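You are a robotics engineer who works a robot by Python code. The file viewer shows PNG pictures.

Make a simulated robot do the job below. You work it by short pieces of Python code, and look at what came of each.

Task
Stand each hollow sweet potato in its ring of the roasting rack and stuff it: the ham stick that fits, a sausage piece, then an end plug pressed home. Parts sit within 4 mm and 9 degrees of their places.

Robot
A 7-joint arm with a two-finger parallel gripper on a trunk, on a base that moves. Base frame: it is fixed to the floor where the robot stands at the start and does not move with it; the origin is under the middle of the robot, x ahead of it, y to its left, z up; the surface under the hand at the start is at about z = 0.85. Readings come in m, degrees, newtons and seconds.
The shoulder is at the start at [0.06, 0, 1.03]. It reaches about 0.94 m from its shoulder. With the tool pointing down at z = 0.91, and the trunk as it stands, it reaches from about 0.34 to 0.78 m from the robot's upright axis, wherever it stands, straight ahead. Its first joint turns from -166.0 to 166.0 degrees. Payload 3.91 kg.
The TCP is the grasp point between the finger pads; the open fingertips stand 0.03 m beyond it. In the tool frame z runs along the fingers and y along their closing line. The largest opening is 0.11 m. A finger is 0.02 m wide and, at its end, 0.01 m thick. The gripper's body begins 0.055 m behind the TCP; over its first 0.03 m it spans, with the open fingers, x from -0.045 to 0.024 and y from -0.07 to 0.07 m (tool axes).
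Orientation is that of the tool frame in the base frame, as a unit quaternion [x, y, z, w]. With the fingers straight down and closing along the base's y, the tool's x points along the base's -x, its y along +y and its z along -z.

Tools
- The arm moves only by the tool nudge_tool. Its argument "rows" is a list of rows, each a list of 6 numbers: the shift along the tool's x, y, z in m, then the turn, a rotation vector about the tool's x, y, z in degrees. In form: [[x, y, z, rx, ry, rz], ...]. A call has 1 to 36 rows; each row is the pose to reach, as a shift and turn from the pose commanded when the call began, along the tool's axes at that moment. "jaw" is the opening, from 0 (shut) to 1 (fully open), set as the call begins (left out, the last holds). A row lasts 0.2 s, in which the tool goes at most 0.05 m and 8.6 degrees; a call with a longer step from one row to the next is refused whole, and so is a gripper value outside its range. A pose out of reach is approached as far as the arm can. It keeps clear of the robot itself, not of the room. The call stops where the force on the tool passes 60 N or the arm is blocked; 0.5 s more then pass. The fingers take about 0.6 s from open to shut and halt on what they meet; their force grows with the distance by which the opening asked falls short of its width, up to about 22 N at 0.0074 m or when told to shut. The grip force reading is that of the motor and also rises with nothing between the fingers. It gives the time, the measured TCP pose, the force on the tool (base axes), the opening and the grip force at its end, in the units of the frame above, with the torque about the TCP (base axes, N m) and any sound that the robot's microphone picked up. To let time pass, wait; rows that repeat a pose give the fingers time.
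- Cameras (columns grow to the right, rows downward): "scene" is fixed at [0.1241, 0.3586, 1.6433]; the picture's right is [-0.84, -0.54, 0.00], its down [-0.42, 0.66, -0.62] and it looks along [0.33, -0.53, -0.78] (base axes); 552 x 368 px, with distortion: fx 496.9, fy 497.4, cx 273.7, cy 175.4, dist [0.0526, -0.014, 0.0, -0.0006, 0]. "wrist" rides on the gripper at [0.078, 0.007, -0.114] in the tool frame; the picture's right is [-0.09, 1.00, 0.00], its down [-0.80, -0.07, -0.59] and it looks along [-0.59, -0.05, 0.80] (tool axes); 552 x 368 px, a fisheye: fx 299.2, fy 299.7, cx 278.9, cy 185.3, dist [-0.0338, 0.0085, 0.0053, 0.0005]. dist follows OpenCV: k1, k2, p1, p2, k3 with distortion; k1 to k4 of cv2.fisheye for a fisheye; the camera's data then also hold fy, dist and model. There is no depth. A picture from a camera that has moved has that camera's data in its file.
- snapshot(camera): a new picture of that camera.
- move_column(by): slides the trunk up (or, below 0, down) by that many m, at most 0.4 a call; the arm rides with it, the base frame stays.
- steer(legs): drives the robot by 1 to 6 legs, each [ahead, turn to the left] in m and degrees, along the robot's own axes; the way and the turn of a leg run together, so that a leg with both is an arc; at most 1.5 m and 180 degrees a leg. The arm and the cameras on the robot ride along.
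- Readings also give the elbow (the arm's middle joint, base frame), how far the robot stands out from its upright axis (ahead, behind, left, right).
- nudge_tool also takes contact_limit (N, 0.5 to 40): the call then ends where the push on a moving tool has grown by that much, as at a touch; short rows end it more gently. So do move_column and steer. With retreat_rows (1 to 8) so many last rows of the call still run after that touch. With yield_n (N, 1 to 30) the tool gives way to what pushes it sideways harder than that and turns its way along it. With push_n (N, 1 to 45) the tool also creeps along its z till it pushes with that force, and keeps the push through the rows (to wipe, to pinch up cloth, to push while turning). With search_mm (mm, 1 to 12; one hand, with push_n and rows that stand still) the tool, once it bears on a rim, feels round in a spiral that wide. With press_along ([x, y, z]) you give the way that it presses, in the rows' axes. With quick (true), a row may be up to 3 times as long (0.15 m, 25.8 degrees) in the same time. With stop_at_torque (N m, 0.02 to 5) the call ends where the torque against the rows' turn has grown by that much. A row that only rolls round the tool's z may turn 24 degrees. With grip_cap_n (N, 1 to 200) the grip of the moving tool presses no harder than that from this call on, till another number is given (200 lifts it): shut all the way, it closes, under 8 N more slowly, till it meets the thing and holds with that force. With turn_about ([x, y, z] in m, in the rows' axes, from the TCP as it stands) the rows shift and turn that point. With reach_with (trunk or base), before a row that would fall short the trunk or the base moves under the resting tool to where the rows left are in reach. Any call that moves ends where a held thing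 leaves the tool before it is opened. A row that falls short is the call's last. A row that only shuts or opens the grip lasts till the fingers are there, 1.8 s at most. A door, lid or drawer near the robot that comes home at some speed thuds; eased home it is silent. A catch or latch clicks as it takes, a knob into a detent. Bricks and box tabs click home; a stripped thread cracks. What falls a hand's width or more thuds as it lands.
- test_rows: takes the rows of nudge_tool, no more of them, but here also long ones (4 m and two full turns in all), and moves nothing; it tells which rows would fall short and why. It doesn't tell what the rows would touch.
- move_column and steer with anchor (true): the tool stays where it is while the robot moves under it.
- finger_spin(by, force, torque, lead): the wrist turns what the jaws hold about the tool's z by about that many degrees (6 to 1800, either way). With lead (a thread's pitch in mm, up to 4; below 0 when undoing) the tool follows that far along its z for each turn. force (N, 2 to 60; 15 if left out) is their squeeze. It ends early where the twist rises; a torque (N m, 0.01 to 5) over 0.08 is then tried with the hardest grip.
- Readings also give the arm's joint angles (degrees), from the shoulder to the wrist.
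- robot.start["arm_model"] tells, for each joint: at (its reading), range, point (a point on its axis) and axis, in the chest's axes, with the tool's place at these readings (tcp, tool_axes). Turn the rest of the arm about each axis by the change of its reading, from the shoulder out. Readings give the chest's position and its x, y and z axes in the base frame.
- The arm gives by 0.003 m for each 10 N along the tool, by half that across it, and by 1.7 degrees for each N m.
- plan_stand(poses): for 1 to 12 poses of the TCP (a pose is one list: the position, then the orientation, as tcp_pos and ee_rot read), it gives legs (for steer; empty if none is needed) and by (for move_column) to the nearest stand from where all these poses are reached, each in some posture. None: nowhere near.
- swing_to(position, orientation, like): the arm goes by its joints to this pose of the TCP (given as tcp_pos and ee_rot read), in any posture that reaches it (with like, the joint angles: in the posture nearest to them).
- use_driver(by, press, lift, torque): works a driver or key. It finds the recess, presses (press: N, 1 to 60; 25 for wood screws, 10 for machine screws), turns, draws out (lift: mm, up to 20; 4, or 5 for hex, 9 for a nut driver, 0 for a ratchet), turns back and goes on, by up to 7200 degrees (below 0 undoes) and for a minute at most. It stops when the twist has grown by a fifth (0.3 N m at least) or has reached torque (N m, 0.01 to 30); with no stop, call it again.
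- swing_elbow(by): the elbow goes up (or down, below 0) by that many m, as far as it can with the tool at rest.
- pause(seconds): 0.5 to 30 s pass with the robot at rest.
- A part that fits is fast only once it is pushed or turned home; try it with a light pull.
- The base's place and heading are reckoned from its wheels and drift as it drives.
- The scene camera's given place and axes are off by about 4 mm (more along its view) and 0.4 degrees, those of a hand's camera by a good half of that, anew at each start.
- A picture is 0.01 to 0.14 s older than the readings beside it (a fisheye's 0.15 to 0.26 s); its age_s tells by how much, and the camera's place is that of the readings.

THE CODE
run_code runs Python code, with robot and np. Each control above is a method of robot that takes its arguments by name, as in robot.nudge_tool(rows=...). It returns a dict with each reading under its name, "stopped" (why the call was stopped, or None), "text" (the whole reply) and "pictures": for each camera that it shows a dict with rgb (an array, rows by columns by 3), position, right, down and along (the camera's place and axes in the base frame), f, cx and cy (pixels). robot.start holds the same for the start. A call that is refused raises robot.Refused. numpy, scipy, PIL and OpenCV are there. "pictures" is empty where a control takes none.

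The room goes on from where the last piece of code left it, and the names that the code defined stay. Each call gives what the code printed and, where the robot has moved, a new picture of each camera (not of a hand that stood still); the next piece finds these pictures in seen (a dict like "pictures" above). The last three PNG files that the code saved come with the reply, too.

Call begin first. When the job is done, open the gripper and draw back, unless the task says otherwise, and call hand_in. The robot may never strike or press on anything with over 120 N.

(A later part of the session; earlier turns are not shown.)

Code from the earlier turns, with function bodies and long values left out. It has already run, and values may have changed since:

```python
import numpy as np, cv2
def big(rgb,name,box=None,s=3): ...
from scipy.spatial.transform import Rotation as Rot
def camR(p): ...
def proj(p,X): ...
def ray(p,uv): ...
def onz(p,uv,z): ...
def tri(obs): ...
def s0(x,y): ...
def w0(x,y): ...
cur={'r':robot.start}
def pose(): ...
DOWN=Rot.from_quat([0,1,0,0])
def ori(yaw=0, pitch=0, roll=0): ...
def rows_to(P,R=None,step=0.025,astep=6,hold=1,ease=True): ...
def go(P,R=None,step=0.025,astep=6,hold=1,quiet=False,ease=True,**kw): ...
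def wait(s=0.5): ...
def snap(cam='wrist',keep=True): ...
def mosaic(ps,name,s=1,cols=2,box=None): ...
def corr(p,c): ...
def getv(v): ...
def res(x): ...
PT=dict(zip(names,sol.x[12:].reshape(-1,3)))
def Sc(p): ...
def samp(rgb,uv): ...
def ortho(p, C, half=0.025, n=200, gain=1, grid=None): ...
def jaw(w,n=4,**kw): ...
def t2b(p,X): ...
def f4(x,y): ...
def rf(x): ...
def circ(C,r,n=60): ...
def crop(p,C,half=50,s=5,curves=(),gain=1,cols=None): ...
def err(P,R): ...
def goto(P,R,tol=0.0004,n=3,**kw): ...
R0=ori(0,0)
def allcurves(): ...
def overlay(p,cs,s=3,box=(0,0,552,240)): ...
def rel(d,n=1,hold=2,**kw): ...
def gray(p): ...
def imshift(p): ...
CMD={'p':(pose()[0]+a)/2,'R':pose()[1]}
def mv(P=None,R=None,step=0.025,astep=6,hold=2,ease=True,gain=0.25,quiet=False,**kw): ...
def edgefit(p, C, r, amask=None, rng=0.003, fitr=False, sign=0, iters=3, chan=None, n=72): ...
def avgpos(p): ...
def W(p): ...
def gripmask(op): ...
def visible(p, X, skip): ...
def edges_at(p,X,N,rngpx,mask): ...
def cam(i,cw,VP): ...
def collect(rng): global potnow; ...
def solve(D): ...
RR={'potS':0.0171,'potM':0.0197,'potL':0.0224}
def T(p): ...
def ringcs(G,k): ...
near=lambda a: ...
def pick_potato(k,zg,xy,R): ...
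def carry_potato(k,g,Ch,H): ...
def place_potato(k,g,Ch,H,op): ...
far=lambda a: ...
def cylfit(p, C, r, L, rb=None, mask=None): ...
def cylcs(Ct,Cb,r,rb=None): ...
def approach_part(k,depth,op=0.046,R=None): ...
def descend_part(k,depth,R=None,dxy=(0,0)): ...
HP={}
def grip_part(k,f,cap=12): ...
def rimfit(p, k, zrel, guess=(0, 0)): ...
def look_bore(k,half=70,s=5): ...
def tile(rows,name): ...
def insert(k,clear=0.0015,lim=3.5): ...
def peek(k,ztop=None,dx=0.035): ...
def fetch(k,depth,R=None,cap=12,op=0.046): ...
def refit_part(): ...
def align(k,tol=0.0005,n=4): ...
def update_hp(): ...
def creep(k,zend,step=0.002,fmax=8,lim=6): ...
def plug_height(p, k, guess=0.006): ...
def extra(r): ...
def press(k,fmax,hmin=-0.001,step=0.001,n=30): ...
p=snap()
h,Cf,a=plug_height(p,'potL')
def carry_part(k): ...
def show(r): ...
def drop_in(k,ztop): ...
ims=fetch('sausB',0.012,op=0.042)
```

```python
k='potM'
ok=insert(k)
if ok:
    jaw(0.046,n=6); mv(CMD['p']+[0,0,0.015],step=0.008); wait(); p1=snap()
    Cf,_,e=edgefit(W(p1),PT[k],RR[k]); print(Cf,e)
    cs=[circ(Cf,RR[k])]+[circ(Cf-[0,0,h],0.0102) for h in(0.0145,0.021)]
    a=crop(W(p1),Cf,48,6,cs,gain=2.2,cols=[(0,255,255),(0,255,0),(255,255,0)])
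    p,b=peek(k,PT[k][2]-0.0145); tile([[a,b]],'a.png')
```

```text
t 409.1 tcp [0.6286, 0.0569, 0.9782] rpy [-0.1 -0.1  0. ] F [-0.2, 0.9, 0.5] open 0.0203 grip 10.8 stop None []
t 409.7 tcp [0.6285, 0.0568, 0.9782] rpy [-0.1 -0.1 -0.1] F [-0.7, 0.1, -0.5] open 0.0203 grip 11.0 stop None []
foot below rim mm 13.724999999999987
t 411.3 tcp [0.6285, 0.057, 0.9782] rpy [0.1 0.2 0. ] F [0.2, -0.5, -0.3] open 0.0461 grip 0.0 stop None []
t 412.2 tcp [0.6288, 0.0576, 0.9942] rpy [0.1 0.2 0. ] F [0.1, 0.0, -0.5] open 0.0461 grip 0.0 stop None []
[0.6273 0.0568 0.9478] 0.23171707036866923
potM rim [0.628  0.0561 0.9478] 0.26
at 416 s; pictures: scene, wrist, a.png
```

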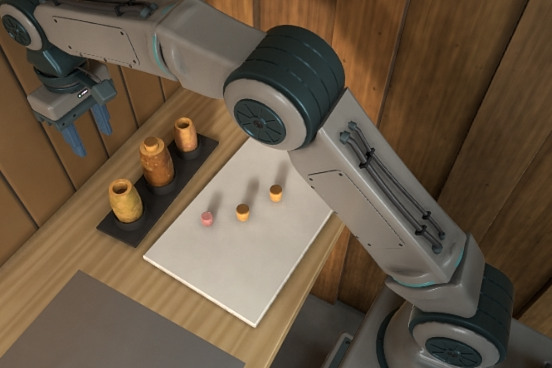

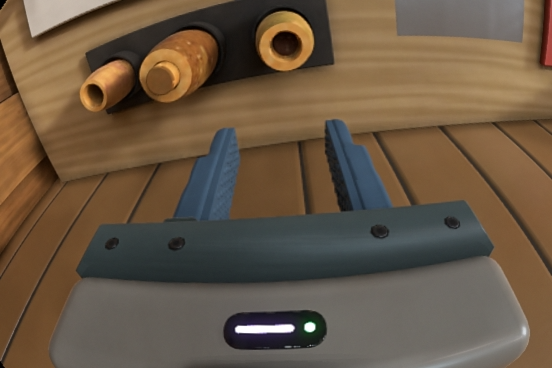

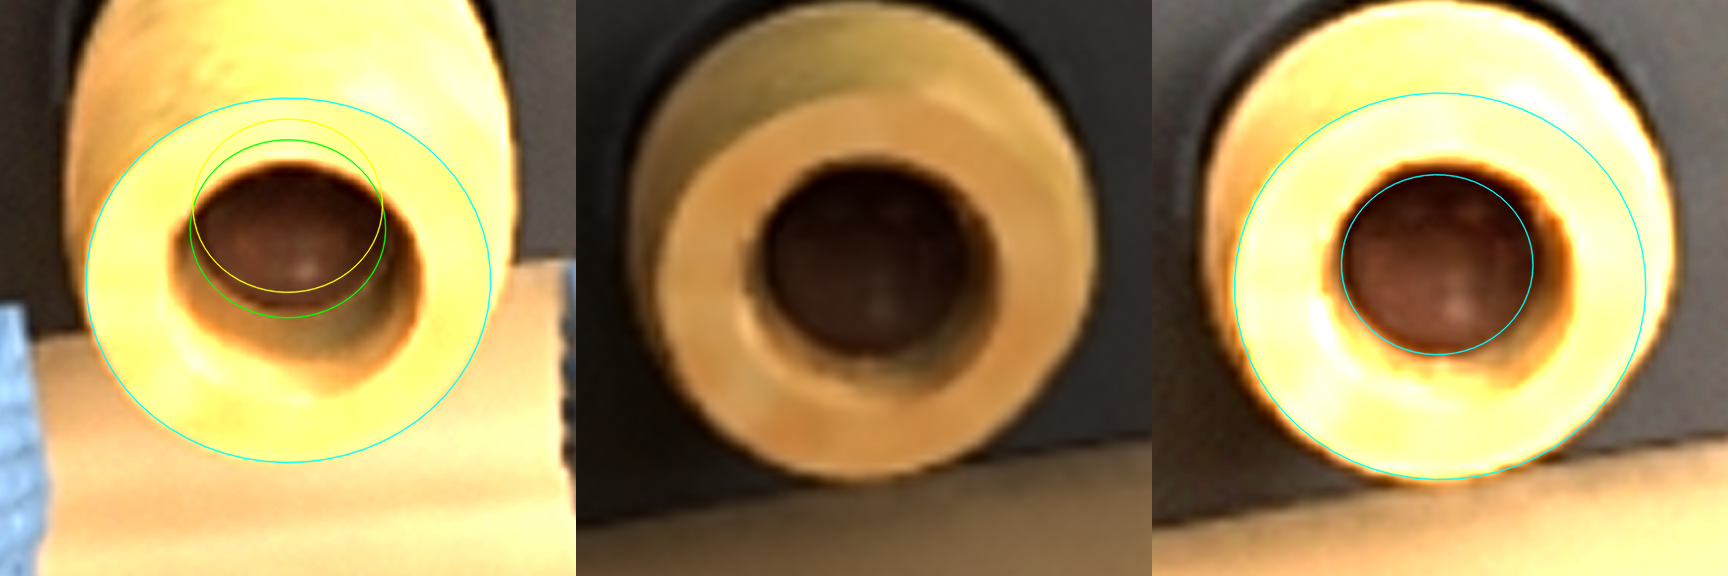

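```python
PT['potM'][:2]=[0.6277,0.0565]
ims=fetch('plugB',0.010,cap=16)
if ims:
    d1,d2,b,c=carry_part('potM'); d,e_=align('potM',tol=0.0004,n=5); tile([ims+[e_]],'a.png')
```

```text
t 420.6 tcp [0.4481, -0.0542, 0.9351] rpy [0.1 0.2 0. ] F [-0.1, -0.1, 0.4] open 0.0461 grip 0.0 stop None []
hover (array([ 0.4482, -0.054 ,  0.8876]), array([ 0.4489, -0.0538,  0.8615]), 0.09, 0.09)
t 422.8 tcp [0.4493, -0.0553, 0.9072] rpy [0.1 0.2 0. ] F [0.4, 0.1, -1.0] open 0.0461 grip 0.0 stop None []
down (array([-0.0011,  0.0015, -0.0198]), array([-0.0002,  0.0016, -0.0459]), 0.08, 0.07)
t 425.9 tcp [0.4495, -0.0552, 0.9072] rpy [0.1 0.2 0. ] F [-0.7, -0.4, 0.2] open 0.0224 grip 13.2 stop None []
lifted (array([-0.001 , -0.0003, -0.0198]), array([ 0.0001, -0.0002, -0.0459]), 0.09, 0.15)
t 434.7 tcp [0.627, 0.0582, 1.011] rpy [-0.1 -0.3  0.1] F [-0.3, 0.0, -0.3] open 0.0224 grip 12.9 stop None []
rim [-0.0002 -0.0006 -0.0635] 0.14 part [-0.0009 -0.0004] [-0.0003 -0.0005] offset mm [ 0.25 -0.39] gap mm 17.6
t 436.7 tcp [0.6286, 0.0552, 0.9987] rpy [0.1 0.1 0.1] F [0.3, -0.7, 0.5] open 0.0224 grip 13.0 stop None []
rim [-0.0005  0.0006 -0.0504] 0.18 part [-0.0009 -0.0004] [-0.0003 -0.0005] offset mm [-0.02  0.81] gap mm 4.5
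in hand [-0.0006 -0.0004] (array([-0.0009, -0.0004, -0.0198]), array([-0.0003, -0.0005, -0.0459]), 0.11, 0.08)
rim [-0.0006  0.0007 -0.0505] 0.12 part [-0.0009 -0.0003] [-0.0003 -0.0005] offset mm [-0.02  1.1 ] gap mm 4.6
rim [-0.0012 -0.0009 -0.0506] 0.12 part [-0.0009 -0.0004] [-0.0003 -0.0005] offset mm [-0.6 -0.5] gap mm 4.7
rim [-0.0005 -0.0004 -0.0503] 0.18 part [-0.0009 -0.0003] [-0.0003 -0.0005] offset mm [ 0.08 -0.01] gap mm 4.4
at 441 s; pictures: scene, wrist, a.png
```

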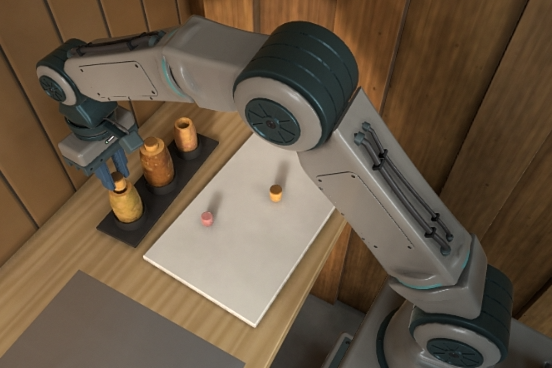

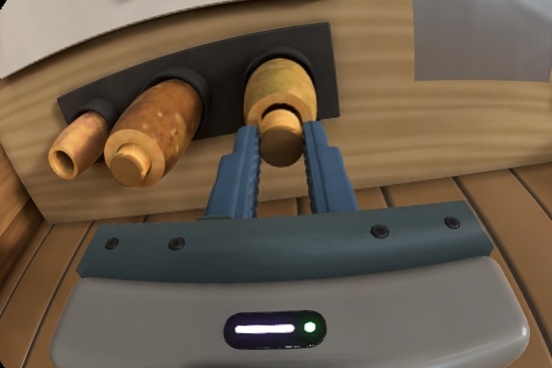

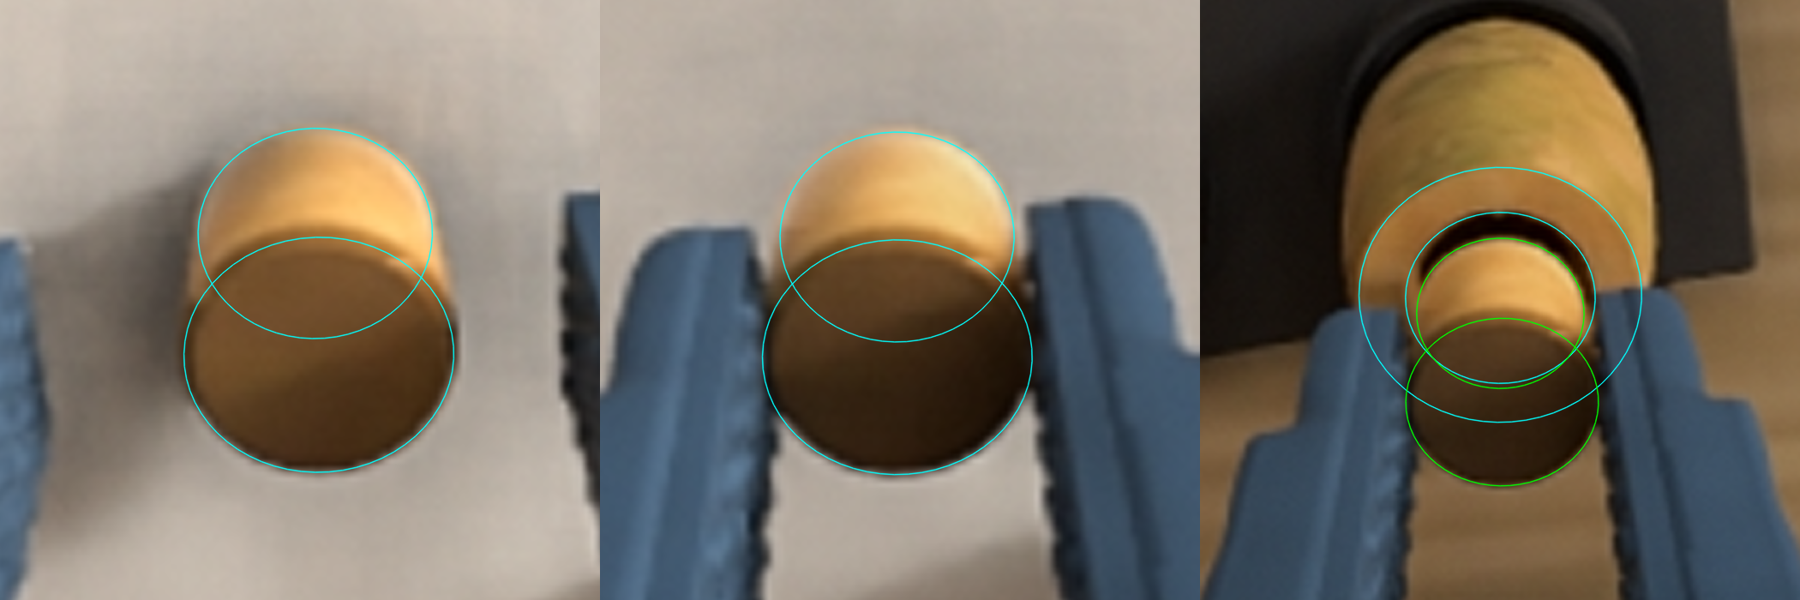

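```python
k='potM'
ok=creep(k,PT[k][2]-0.009-HP['zb'])
if ok:
    jaw(0.046,n=6); wait(); p=snap(); h,Cf,a=plug_height(p,k)
    mv([CMD['p'][0],CMD['p'][1],PT[k][2]+0.055],step=0.008); wait(); p=snap(); h,Cf,b=plug_height(p,k)
    tile([[a,b]],'a.png')
```

```text
cmd 0.9959 z [0.6286, 0.0578, 0.9954] depth -1.7 F [0.3, 0.0, 0.7] M [-0.02, 0.03, 0.02] []
cmd 0.9939 z [0.6293, 0.0567, 0.9939] depth -0.2 F [0.4, 0.4, 0.1] M [-0.02, 0.01, -0.01] []
cmd 0.9919 z [0.6272, 0.0577, 0.992] depth 1.7 F [-0.4, 0.1, 0.0] M [-0.01, 0.01, 0.0] []
cmd 0.9899 z [0.6275, 0.0563, 0.99] depth 3.7 F [0.5, 0.1, -0.5] M [0.0, 0.03, 0.0] []
cmd 0.9879 z [0.6267, 0.0567, 0.9885] depth 5.2 F [0.0, -0.4, -0.6] M [0.0, 0.03, -0.02] []
cmd 0.9859 z [0.6269, 0.0566, 0.9866] depth 7.1 F [0.4, -0.3, -0.6] M [-0.02, -0.02, 0.02] []
cmd 0.9847 z [0.628, 0.0579, 0.9839] depth 9.8 F [-0.4, -0.5, -0.8] M [-0.02, 0.03, 0.0] []
t 450.5 tcp [0.628, 0.058, 0.9837] rpy [0.  0.  0.1] F [0.0, 0.1, 0.8] open 0.0466 grip 0.1 stop None []
potM rim [0.6273 0.0572 0.9478] 0.12 plug top over rim mm 12.8 contrast 21.4
t 452.3 tcp [0.6281, 0.0566, 1.0027] rpy [0.  0.  0.1] F [-0.2, 0.6, 0.4] open 0.0466 grip 0.1 stop None []
potM rim [0.627  0.0568 0.9478] 0.15 plug top over rim mm 10.4 contrast 28.7
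at 453 s; pictures: scene, wrist, a.png
```

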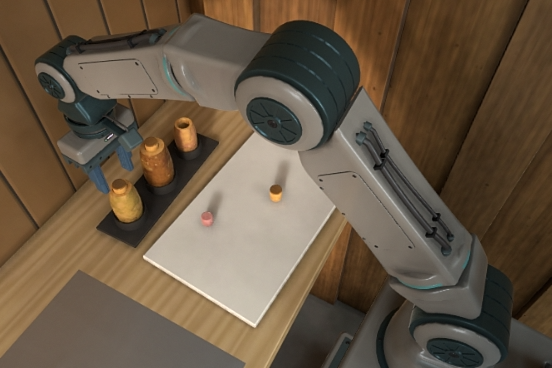

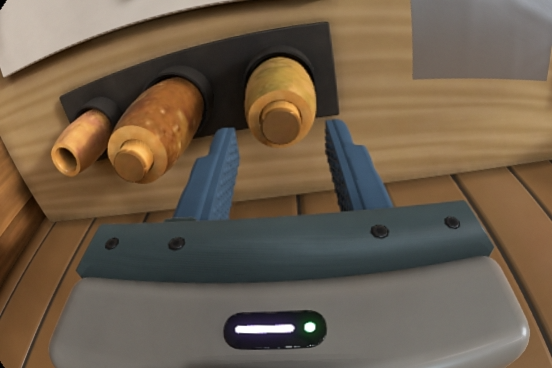

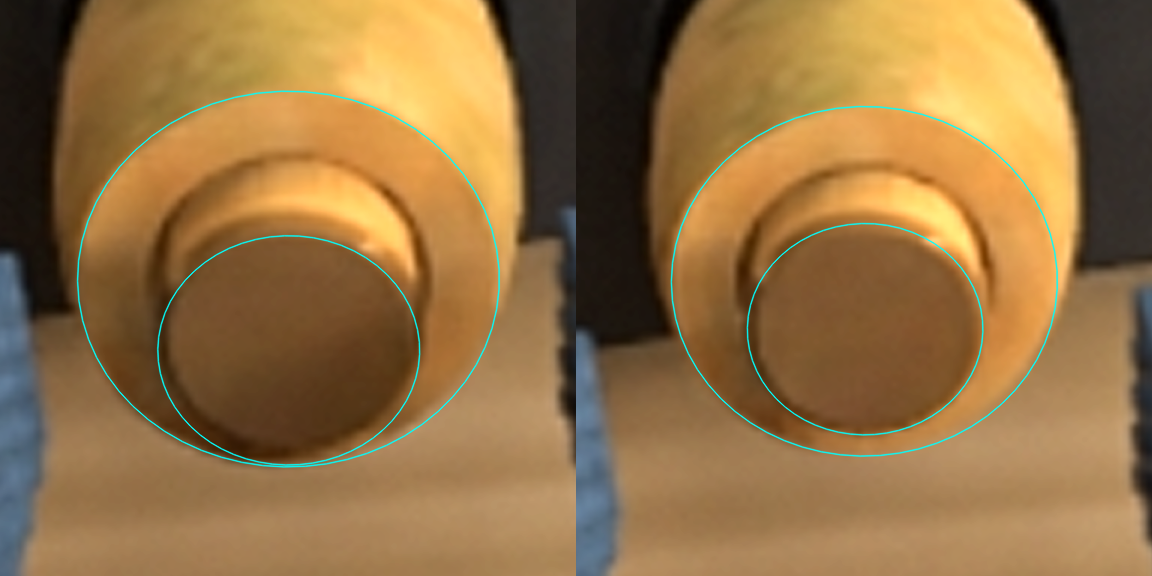

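```python
k='potM'
jaw(0.0,n=8,grip_cap_n=12)
mv([0.6277,0.0570,PT[k][2]+0.030+0.014],R0,step=0.004,ease=False,contact_limit=3)
press(k,14)
mv([CMD['p'][0],CMD['p'][1],PT[k][2]+0.055],R0,step=0.005,gain=0); jaw(0.046,n=5,grip_cap_n=12); wait(); p=snap()
h,Cf,a=plug_height(p,k); tile([[a]],'a.png')
```

```text
t 456.4 tcp [0.6276, 0.0568, 1.0038] rpy [0.  0.  0.1] F [-0.6, -0.4, -0.1] open 0.0005 grip 0.0 stop None []
t 457.8 tcp [0.629, 0.0562, 0.9921] rpy [0.  0.  0.1] F [0.0, -0.8, 0.1] open 0.0005 grip 0.1 stop None []
cmd h 13.1 tip h 13.6 F [0.2, 0.6, 0.7] M [0.04, -0.02, 0.0] ['mean force: [-0.03, -0.05, -0.24]']
cmd h 12.1 tip h 13.5 F [0.1, 0.3, 2.0] M [-0.03, -0.02, 0.01] ['mean force: [0.32, -0.13, 1.61]', 'heard: snap']
cmd h 11.1 tip h 13.5 F [-0.1, -0.1, 5.9] M [-0.03, 0.0, -0.02] ['mean force: [0.47, -0.46, 4.8]']
cmd h 10.1 tip h 13.5 F [0.0, 0.3, 6.6] M [0.01, 0.02, -0.05] ['mean force: [0.12, -0.12, 6.87]']
cmd h 9.1 tip h 13.5 F [2.5, 0.4, 8.2] M [0.05, 0.01, 0.01] ['mean force: [1.6, 0.59, 8.48]']
cmd h 8.1 tip h 13.5 F [2.4, 0.2, 10.0] M [-0.02, -0.08, -0.02] ['mean force: [2.14, -0.33, 10.67]']
cmd h 7.1 tip h 13.5 F [1.4, -1.0, 12.8] M [0.01, -0.02, 0.06] ['mean force: [1.89, -0.54, 12.1]']
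cmd h 6.1 tip h 13.5 F [-0.2, -0.9, 13.7] M [0.02, 0.07, 0.03] ['mean force: [0.26, -0.16, 14.36]']
cmd h 5.1 tip h 13.5 F [-0.2, 0.5, 14.7] M [0.01, 0.03, 0.01] ['mean force: [0.49, 0.01, 14.08]']
t 469.4 tcp [0.6276, 0.0584, 1.0044] rpy [-0.1  0.   0.2] F [-0.1, -0.2, -0.6] open 0.0005 grip 0.2 stop None []
t 470.8 tcp [0.6272, 0.0584, 1.0042] rpy [-0.1  0.   0.2] F [0.4, -0.9, 0.0] open 0.0457 grip 0.0 stop None []
potM rim [0.6277 0.0572 0.9478] 0.15 plug top over rim mm 12.0 contrast 27.2
at 471 s; pictures: scene, wrist, a.png
```

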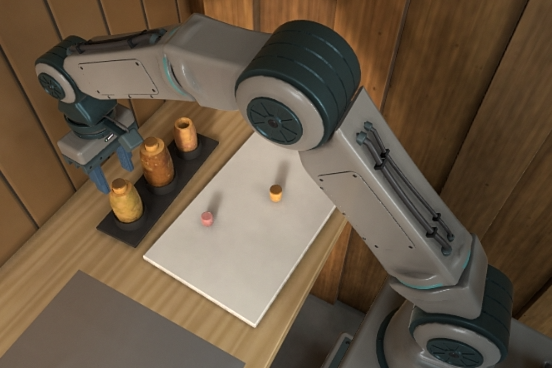

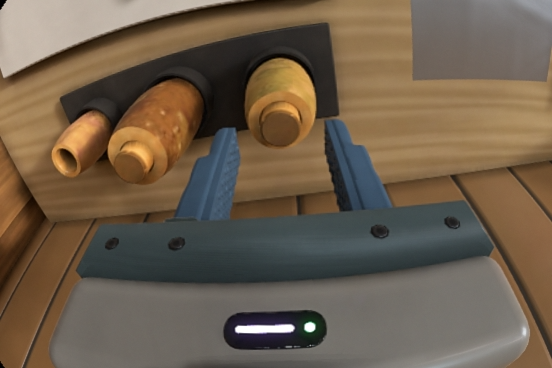

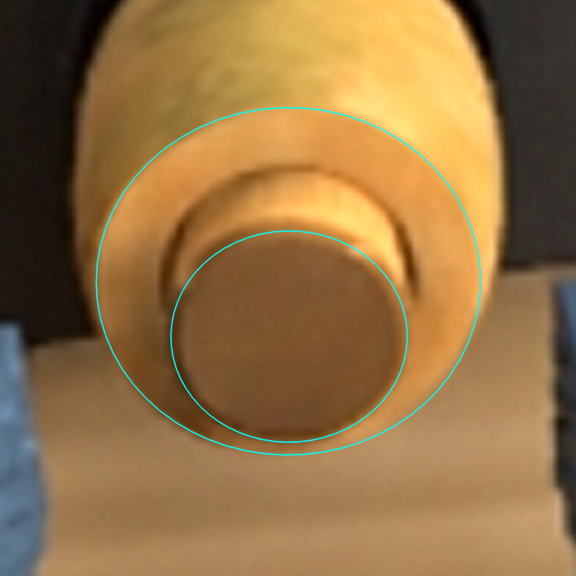

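```python
mv([CMD['p'][0],CMD['p'][1],1.04],quiet=True)
ims=fetch('hamS',0.009)
if ims:
    d1,d2,b,c=carry_part('potS'); d,e_=align('potS'); tile([ims+[e_]],'a.png')
```

```text
t 476.2 tcp [0.4971, -0.0096, 0.9281] rpy [-0.1  0.1  0.1] F [0.3, -0.3, -0.8] open 0.0457 grip 0.1 stop None []
hover (array([ 0.4968, -0.0099,  0.8805]), array([ 0.496 , -0.0094,  0.8615]), 0.2, 0.17)
t 478.4 tcp [0.4971, -0.0082, 0.9018] rpy [-0.1  0.   0.2] F [0.3, 0.8, 0.2] open 0.0457 grip 0.1 stop None []
down (array([ 0.001 , -0.0002, -0.0211]), array([ 0.0005, -0.0003, -0.0401]), 0.18, 0.16)
t 481.7 tcp [0.4972, -0.0076, 0.9012] rpy [-0.1  0.   0.2] F [-0.2, -0.7, -0.3] open 0.0199 grip 10.5 stop None []
lifted (array([ 0.0012, -0.0003, -0.0211]), array([ 0.0008,  0.0004, -0.0401]), 0.15, 0.21)
t 490.4 tcp [0.6426, -0.1331, 0.991] rpy [ 0.2 -0.2 -0.3] F [0.7, 0.5, 0.1] open 0.0199 grip 10.8 stop None []
rim [ 0.0007 -0.0005 -0.0578] 0.1 part [ 0.0013 -0.0003] [ 0.0004 -0.0001] offset mm [-0.28 -0.5 ] gap mm 17.7
t 492.1 tcp [0.6411, -0.133, 0.9769] rpy [ 0.1  0.  -0.2] F [-0.3, -0.5, 0.2] open 0.0199 grip 11.0 stop None []
rim [ 0.0023  0.0003 -0.0437] 0.08 part [ 0.0012 -0.0003] [ 0.0004 -0.0001] offset mm [1.3  0.31] gap mm 3.6
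in hand [ 0.0008 -0.0002] (array([ 0.0012, -0.0003, -0.0211]), array([ 0.0004, -0.0001, -0.0401]), 0.2, 0.13)
rim [ 0.0023  0.0003 -0.0437] 0.11 part [ 0.0012 -0.0002] [ 0.0004 -0.0001] offset mm [1.48 0.52] gap mm 3.6
rim [ 0.0032 -0.0022 -0.0434] 0.33 part [ 0.0012 -0.0002] [ 0.0004 -0.0002] offset mm [ 2.44 -1.97] gap mm 3.3
rim [ 0.0013 -0.0019 -0.0439] 0.32 part [ 0.0012 -0.0002] [ 0.0004 -0.0001] offset mm [ 0.49 -1.72] gap mm 3.8
rim [ 0.0008  0.0003 -0.0438] 0.45 part [ 0.0012 -0.0003] [ 0.0004 -0.0001] offset mm [0.01 0.46] gap mm 3.7
at 497 s; pictures: scene, wrist, a.png
```

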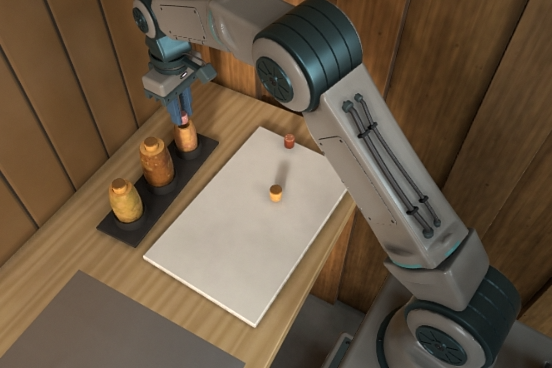

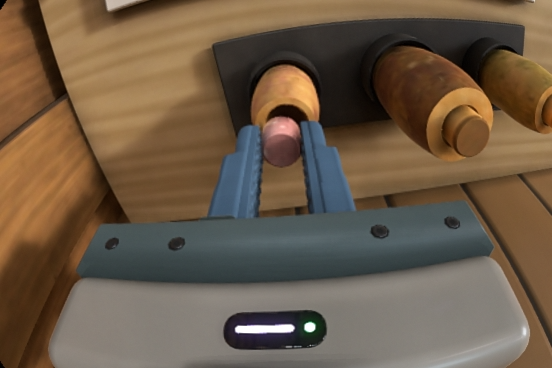

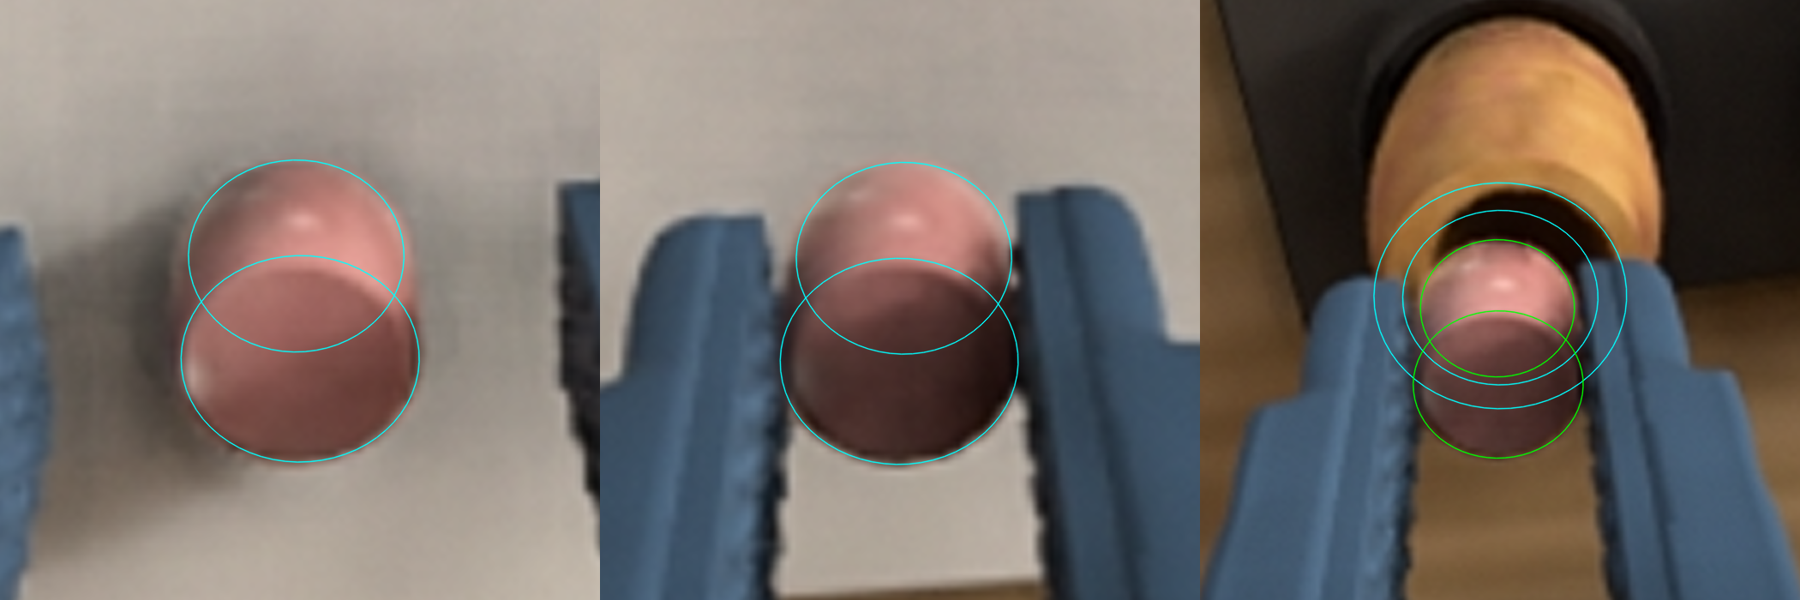

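```python
def rimfit(p,k,zrel,guess=(0,0)):
    P=T(p); best=None
    g=PT[k][:2]-p['tcp'][:2]
    Cb,_,eb=edgefit(P,[g[0],g[1],zrel],0.0129,amask=lambda a:abs(a)<50,rng=0.0025,chan=[1,1,0])
    Cr,r,e=edgefit(P,Cb,RR[k],amask=lambda a:abs(a)<62,rng=0.0012)
    print('   bore edge',Cb[:2],round(eb,2),'from pose',g)
    return Cr,r,e
d,e0=look_bore('potS')
mv([PT['potS'][0]-HP['xy'][0],PT['potS'][1]-HP['xy'][1],CMD['p'][2]],hold=3)
d,e_=align('potS'); tile([[e0,e_]],'a.png')
```

```text
bore edge [-0.0024  0.0034] 0.15 from pose [-0.0035  0.0038]
rim [-0.0025  0.0026 -0.0438] 0.09 part [ 0.0012 -0.0003] [ 0.0004 -0.0001] offset mm [-3.28  2.79] gap mm 3.7
t 498.7 tcp [0.6443, -0.1327, 0.9777] rpy [ 0.1  0.  -0.2] F [-0.1, -0.2, 0.4] open 0.0199 grip 10.8 stop None []
   bore edge [0.0002 0.0006] 0.16 from pose [-0.0007 -0.0009]
rim [ 0.0002 -0.0002 -0.044 ] 0.11 part [ 0.0012 -0.0002] [ 0.0004 -0.0002] offset mm [-0.55 -0.02] gap mm 3.9
   bore edge [0.001  0.0009] 0.08 from pose [ 0.0001 -0.0001]
rim [ 0.0009  0.0003 -0.0437] 0.1 part [ 0.0012 -0.0002] [ 0.0004 -0.0002] offset mm [0.1  0.48] gap mm 3.6
at 501 s; pictures: scene, wrist, a.png
```

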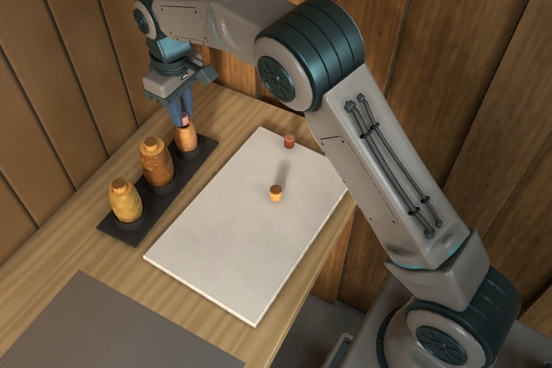

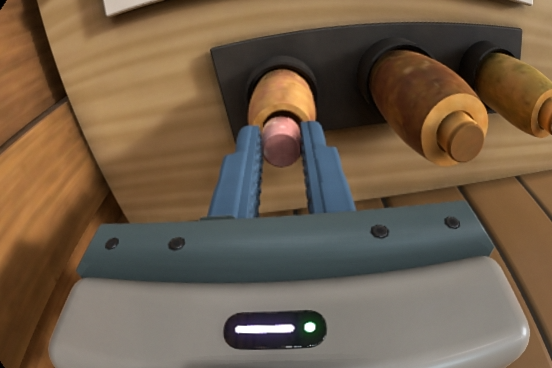

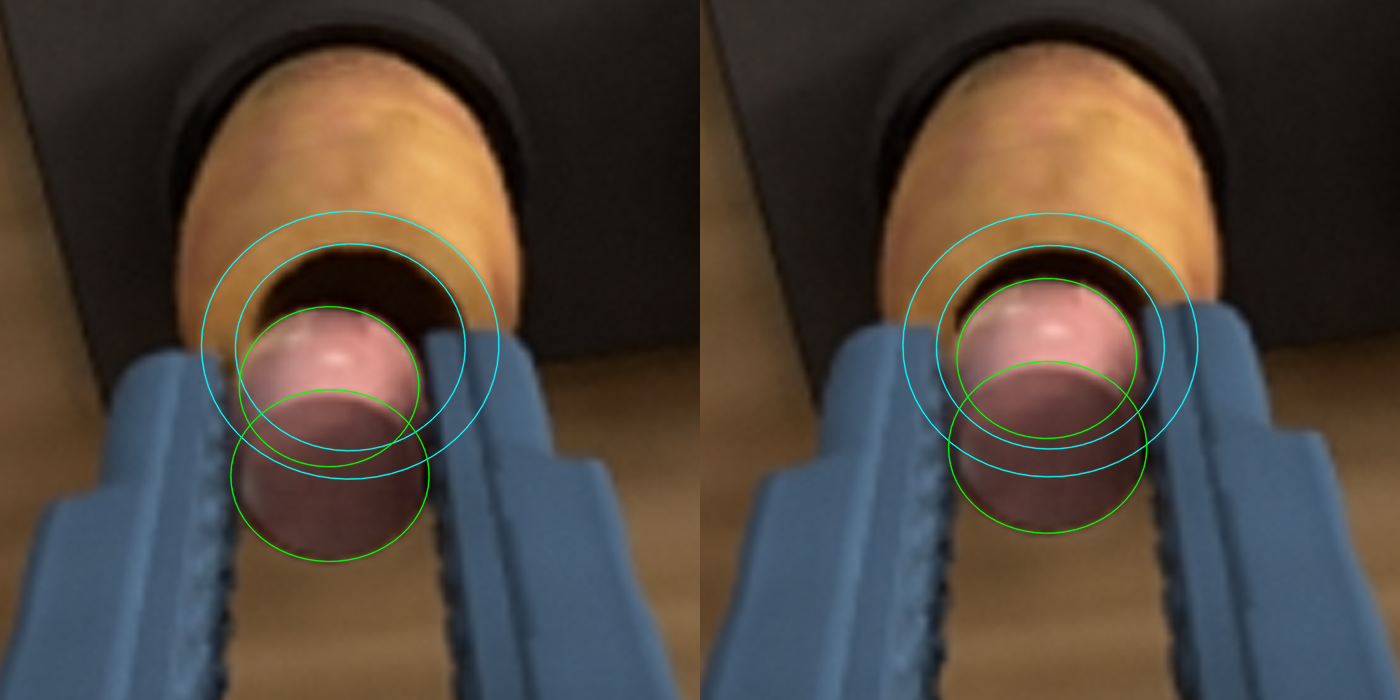

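```python
mv(CMD['p']+[0,0.0006,-0.002],hold=3)
drop_in('potS',PT['potS'][2]-0.0145-0.026)
```

```text
t 501.5 tcp [0.6432, -0.1323, 0.9749] rpy [ 0.1  0.  -0.2] F [-0.5, 0.6, -0.1] open 0.0199 grip 10.8 stop None []
t 502.9 tcp [0.6419, -0.1328, 0.9646] rpy [ 0.1  0.  -0.2] F [0.0, -0.1, -0.1] open 0.0199 grip 11.0 stop None []
t 503.5 tcp [0.6419, -0.1328, 0.9647] rpy [ 0.1  0.  -0.2] F [-0.4, 0.2, -0.4] open 0.0199 grip 10.8 stop None []
foot below rim mm 8.887499999999937
   bore edge [ 0.0007 -0.0001] 0.07 from pose [ 0.0017 -0.0008]
rim [ 0.0014 -0.0005 -0.0313] 0.16 part [0.0018 0.0009] [0.0032 0.0011] offset mm [ 0.56 -0.32] gap mm -8.7
t 505.6 tcp [0.642, -0.1328, 0.9646] rpy [ 0.1  0.  -0.2] F [0.6, 0.3, 0.2] open 0.0323 grip 0.0 stop None []
potS rim [ 0.6434 -0.1334  0.9335] 0.13
at 509 s; pictures: scene, wrist, a.png
```

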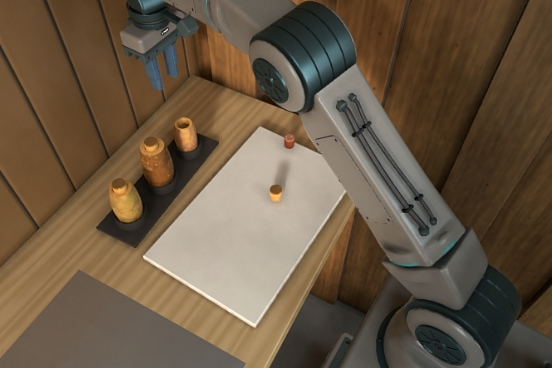

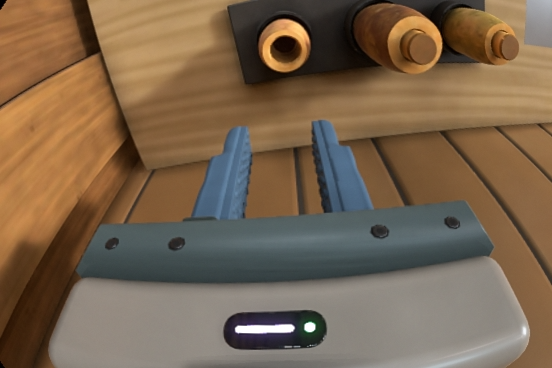

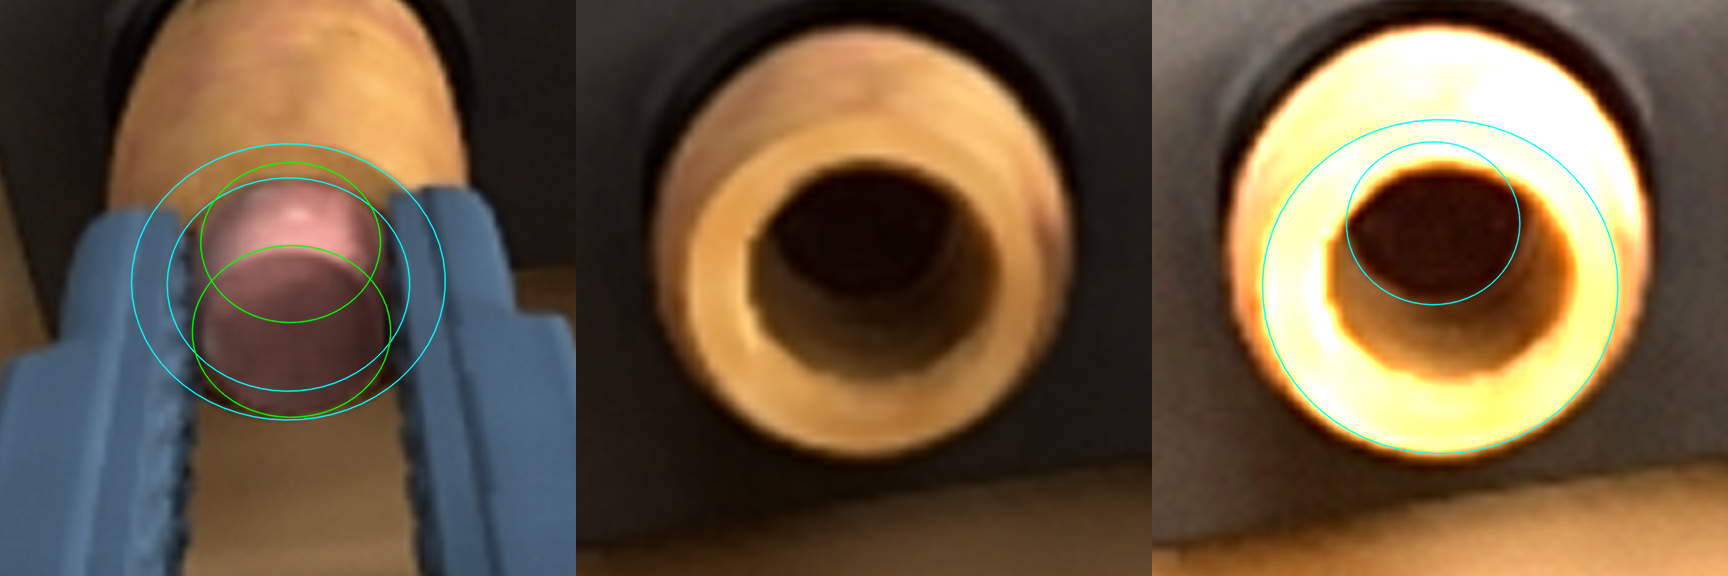

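```python
mv([0.52,-0.15,1.06],R0); mv([0.47,-0.15,1.08],ori(-90,-12),astep=7); wait(); pw1=snap(); sc1=snap('scene'); rs1=cur['r']
mv([0.40,-0.12,1.12],ori(-90,-12)); wait(); pw2=snap()
big(pw1['rgb'],'a.png',(0,0,552,260),3); big(pw2['rgb'],'b.png',(0,0,552,260),3); big(sc1['rgb'],'c.png',(150,0,452,200),5)
print(rs1['joint angles'],rs1['elbow'],rs1['stands out'])
```

```text
t 511.2 tcp [0.5213, -0.1495, 1.059] rpy [ 0.1  0.  -0.2] F [-0.2, 0.4, -0.4] open 0.0323 grip 0.2 stop None []
t 515.3 tcp [0.4695, -0.1515, 1.0798] rpy [ -0.  -12.2 -89.8] F [-0.1, -0.3, -0.3] open 0.0323 grip 0.1 stop None []
t 517.5 tcp [0.4003, -0.12, 1.1198] rpy [  0.1 -12.3 -89.8] F [-0.5, 0.3, 0.8] open 0.0323 grip 0.1 stop None []
[-8.8, 9.3, -26.2, 107.5, -8.7, 60.9, 76.8] [0.1561, -0.0024, 1.4011] [0.526, 0.25, 0.258, 0.258]
at 518 s; pictures: scene, wrist, a.png, b.png, c.png
```

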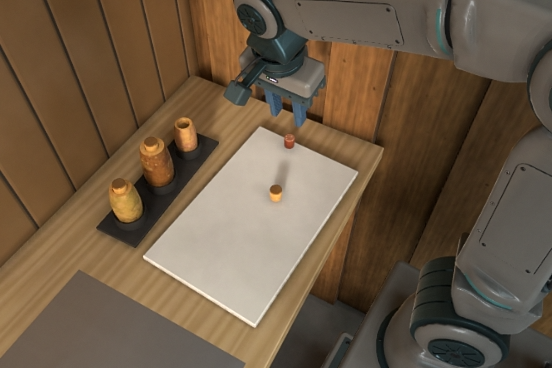

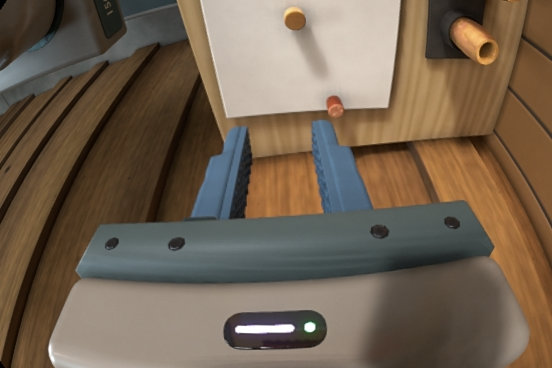

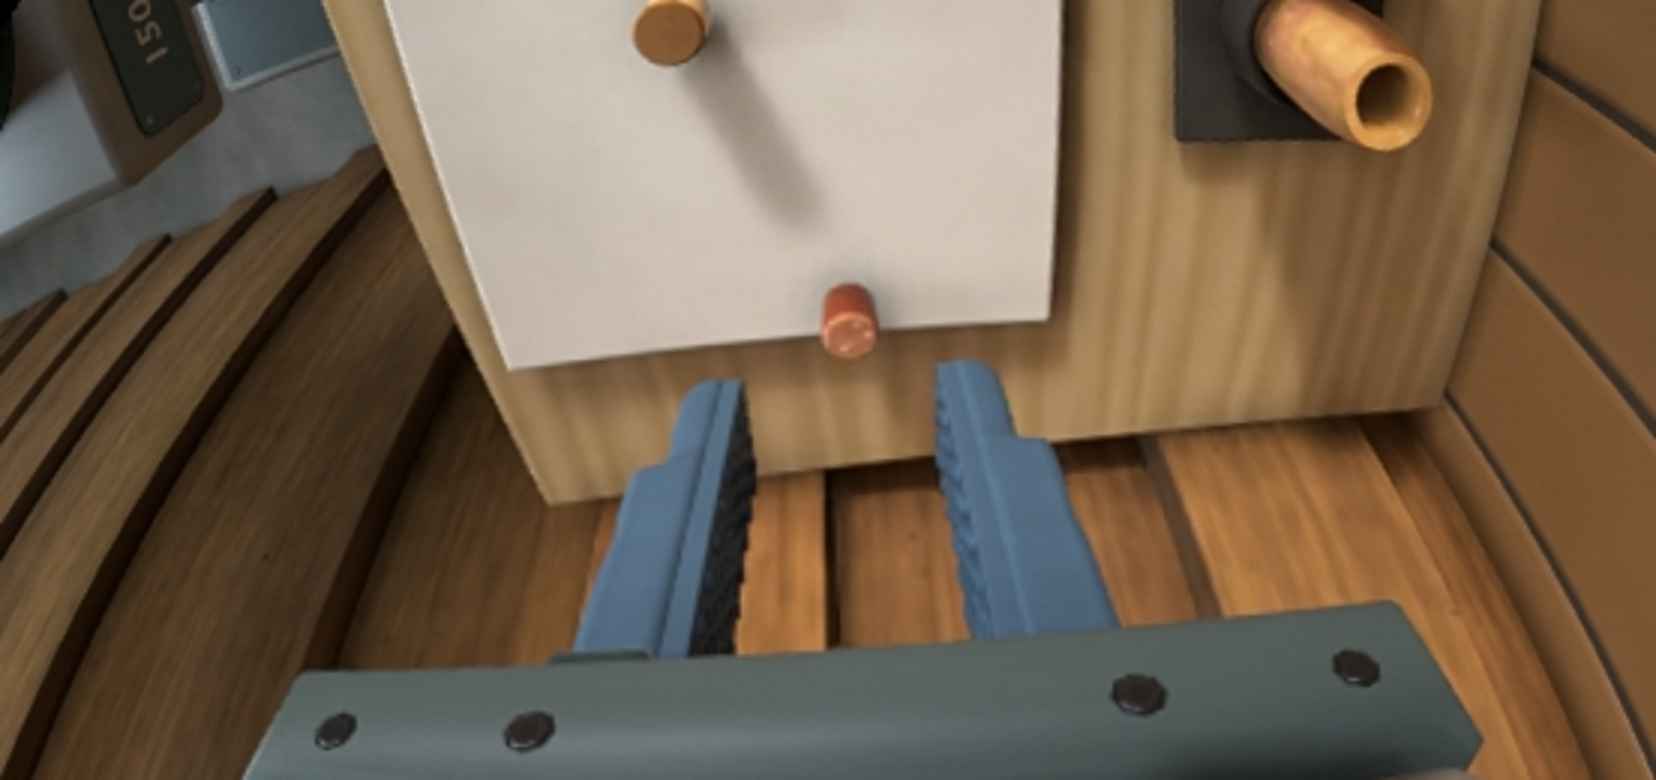

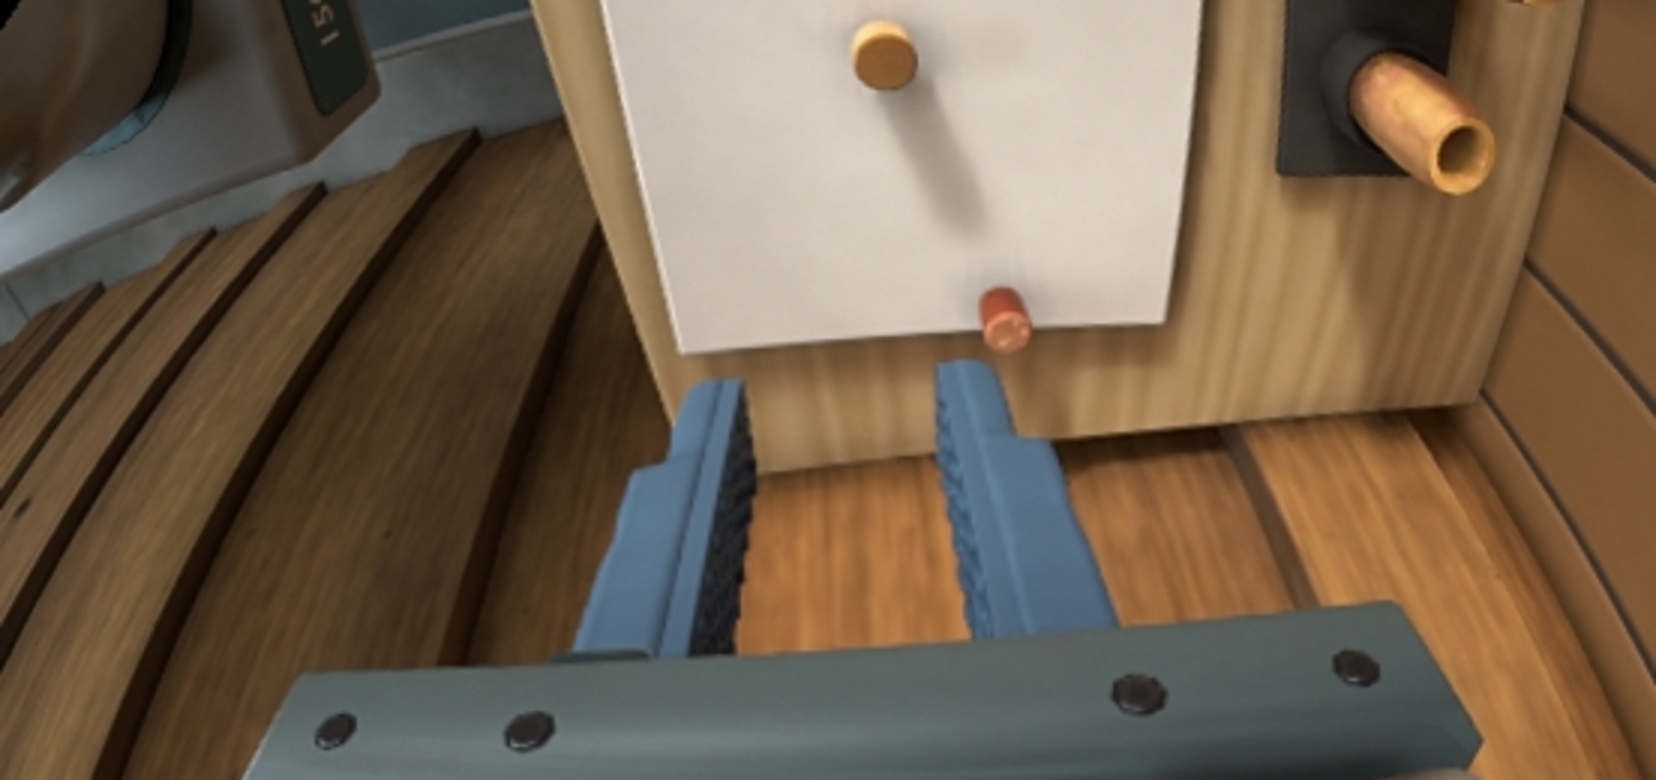

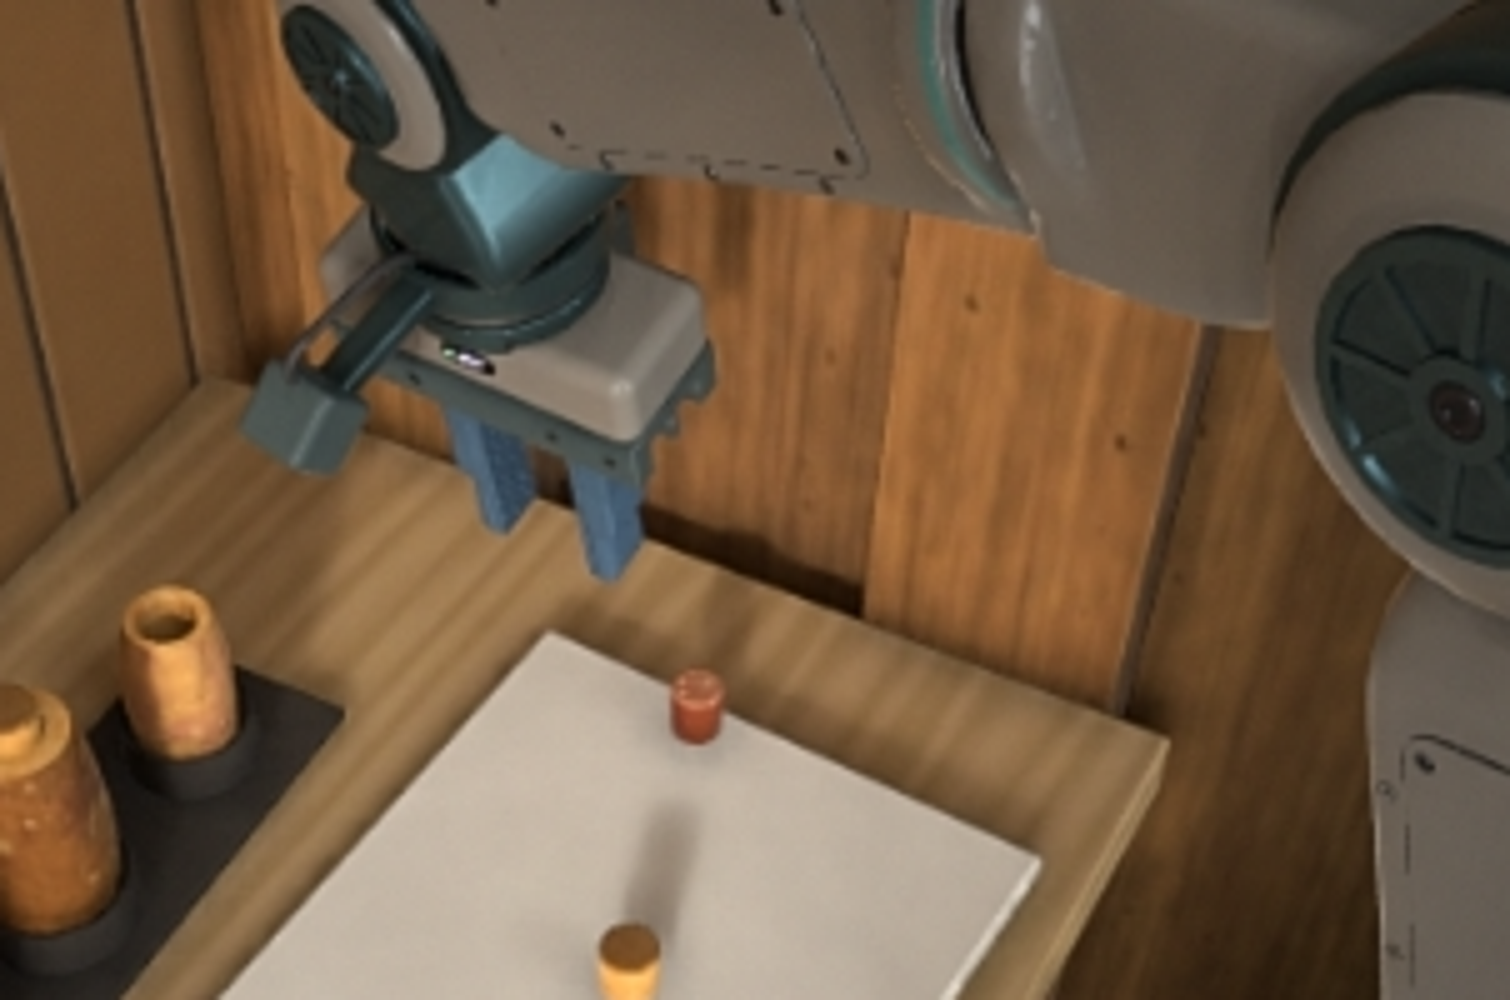

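```python
f3=lambda x,y:((x+.5)/3-.5,(y+.5)/3-.5)
print('edge',onz(W(pw1),[f3(552,504),f3(825,469),f3(1150,434),f3(1440,408)],0.85))
print('knot',tri([(W(pw1),f3(267,556)),(W(pw2),f3(387,534))]))
Rw=ori(-90,0)
for y in(-0.19,-0.225):
    r=mv([0.47,y,1.03],Rw); print(r['stands out'])
```

```text
edge [[ 0.3041 -0.3657  0.85  ]
 [ 0.45   -0.3569  0.85  ]
 [ 0.6142 -0.3461  0.85  ]
 [ 0.7933 -0.3323  0.85  ]]
knot (array([ 0.0804, -0.3959,  0.8405]), [array([0. , 0.1]), array([-0. , -0.1])])
t 520.4 tcp [0.4689, -0.1909, 1.0315] rpy [  0.2  -0.2 -89.9] F [0.8, -0.1, -0.5] open 0.0323 grip 0.0 stop None []
[0.526, 0.25, 0.258, 0.258]
t 521.4 tcp [0.47, -0.2251, 1.0305] rpy [  0.1  -0.1 -89.9] F [0.4, 0.0, -0.6] open 0.0323 grip 0.0 stop None []
[0.527, 0.25, 0.258, 0.281]
at 521 s; pictures: scene, wrist
```

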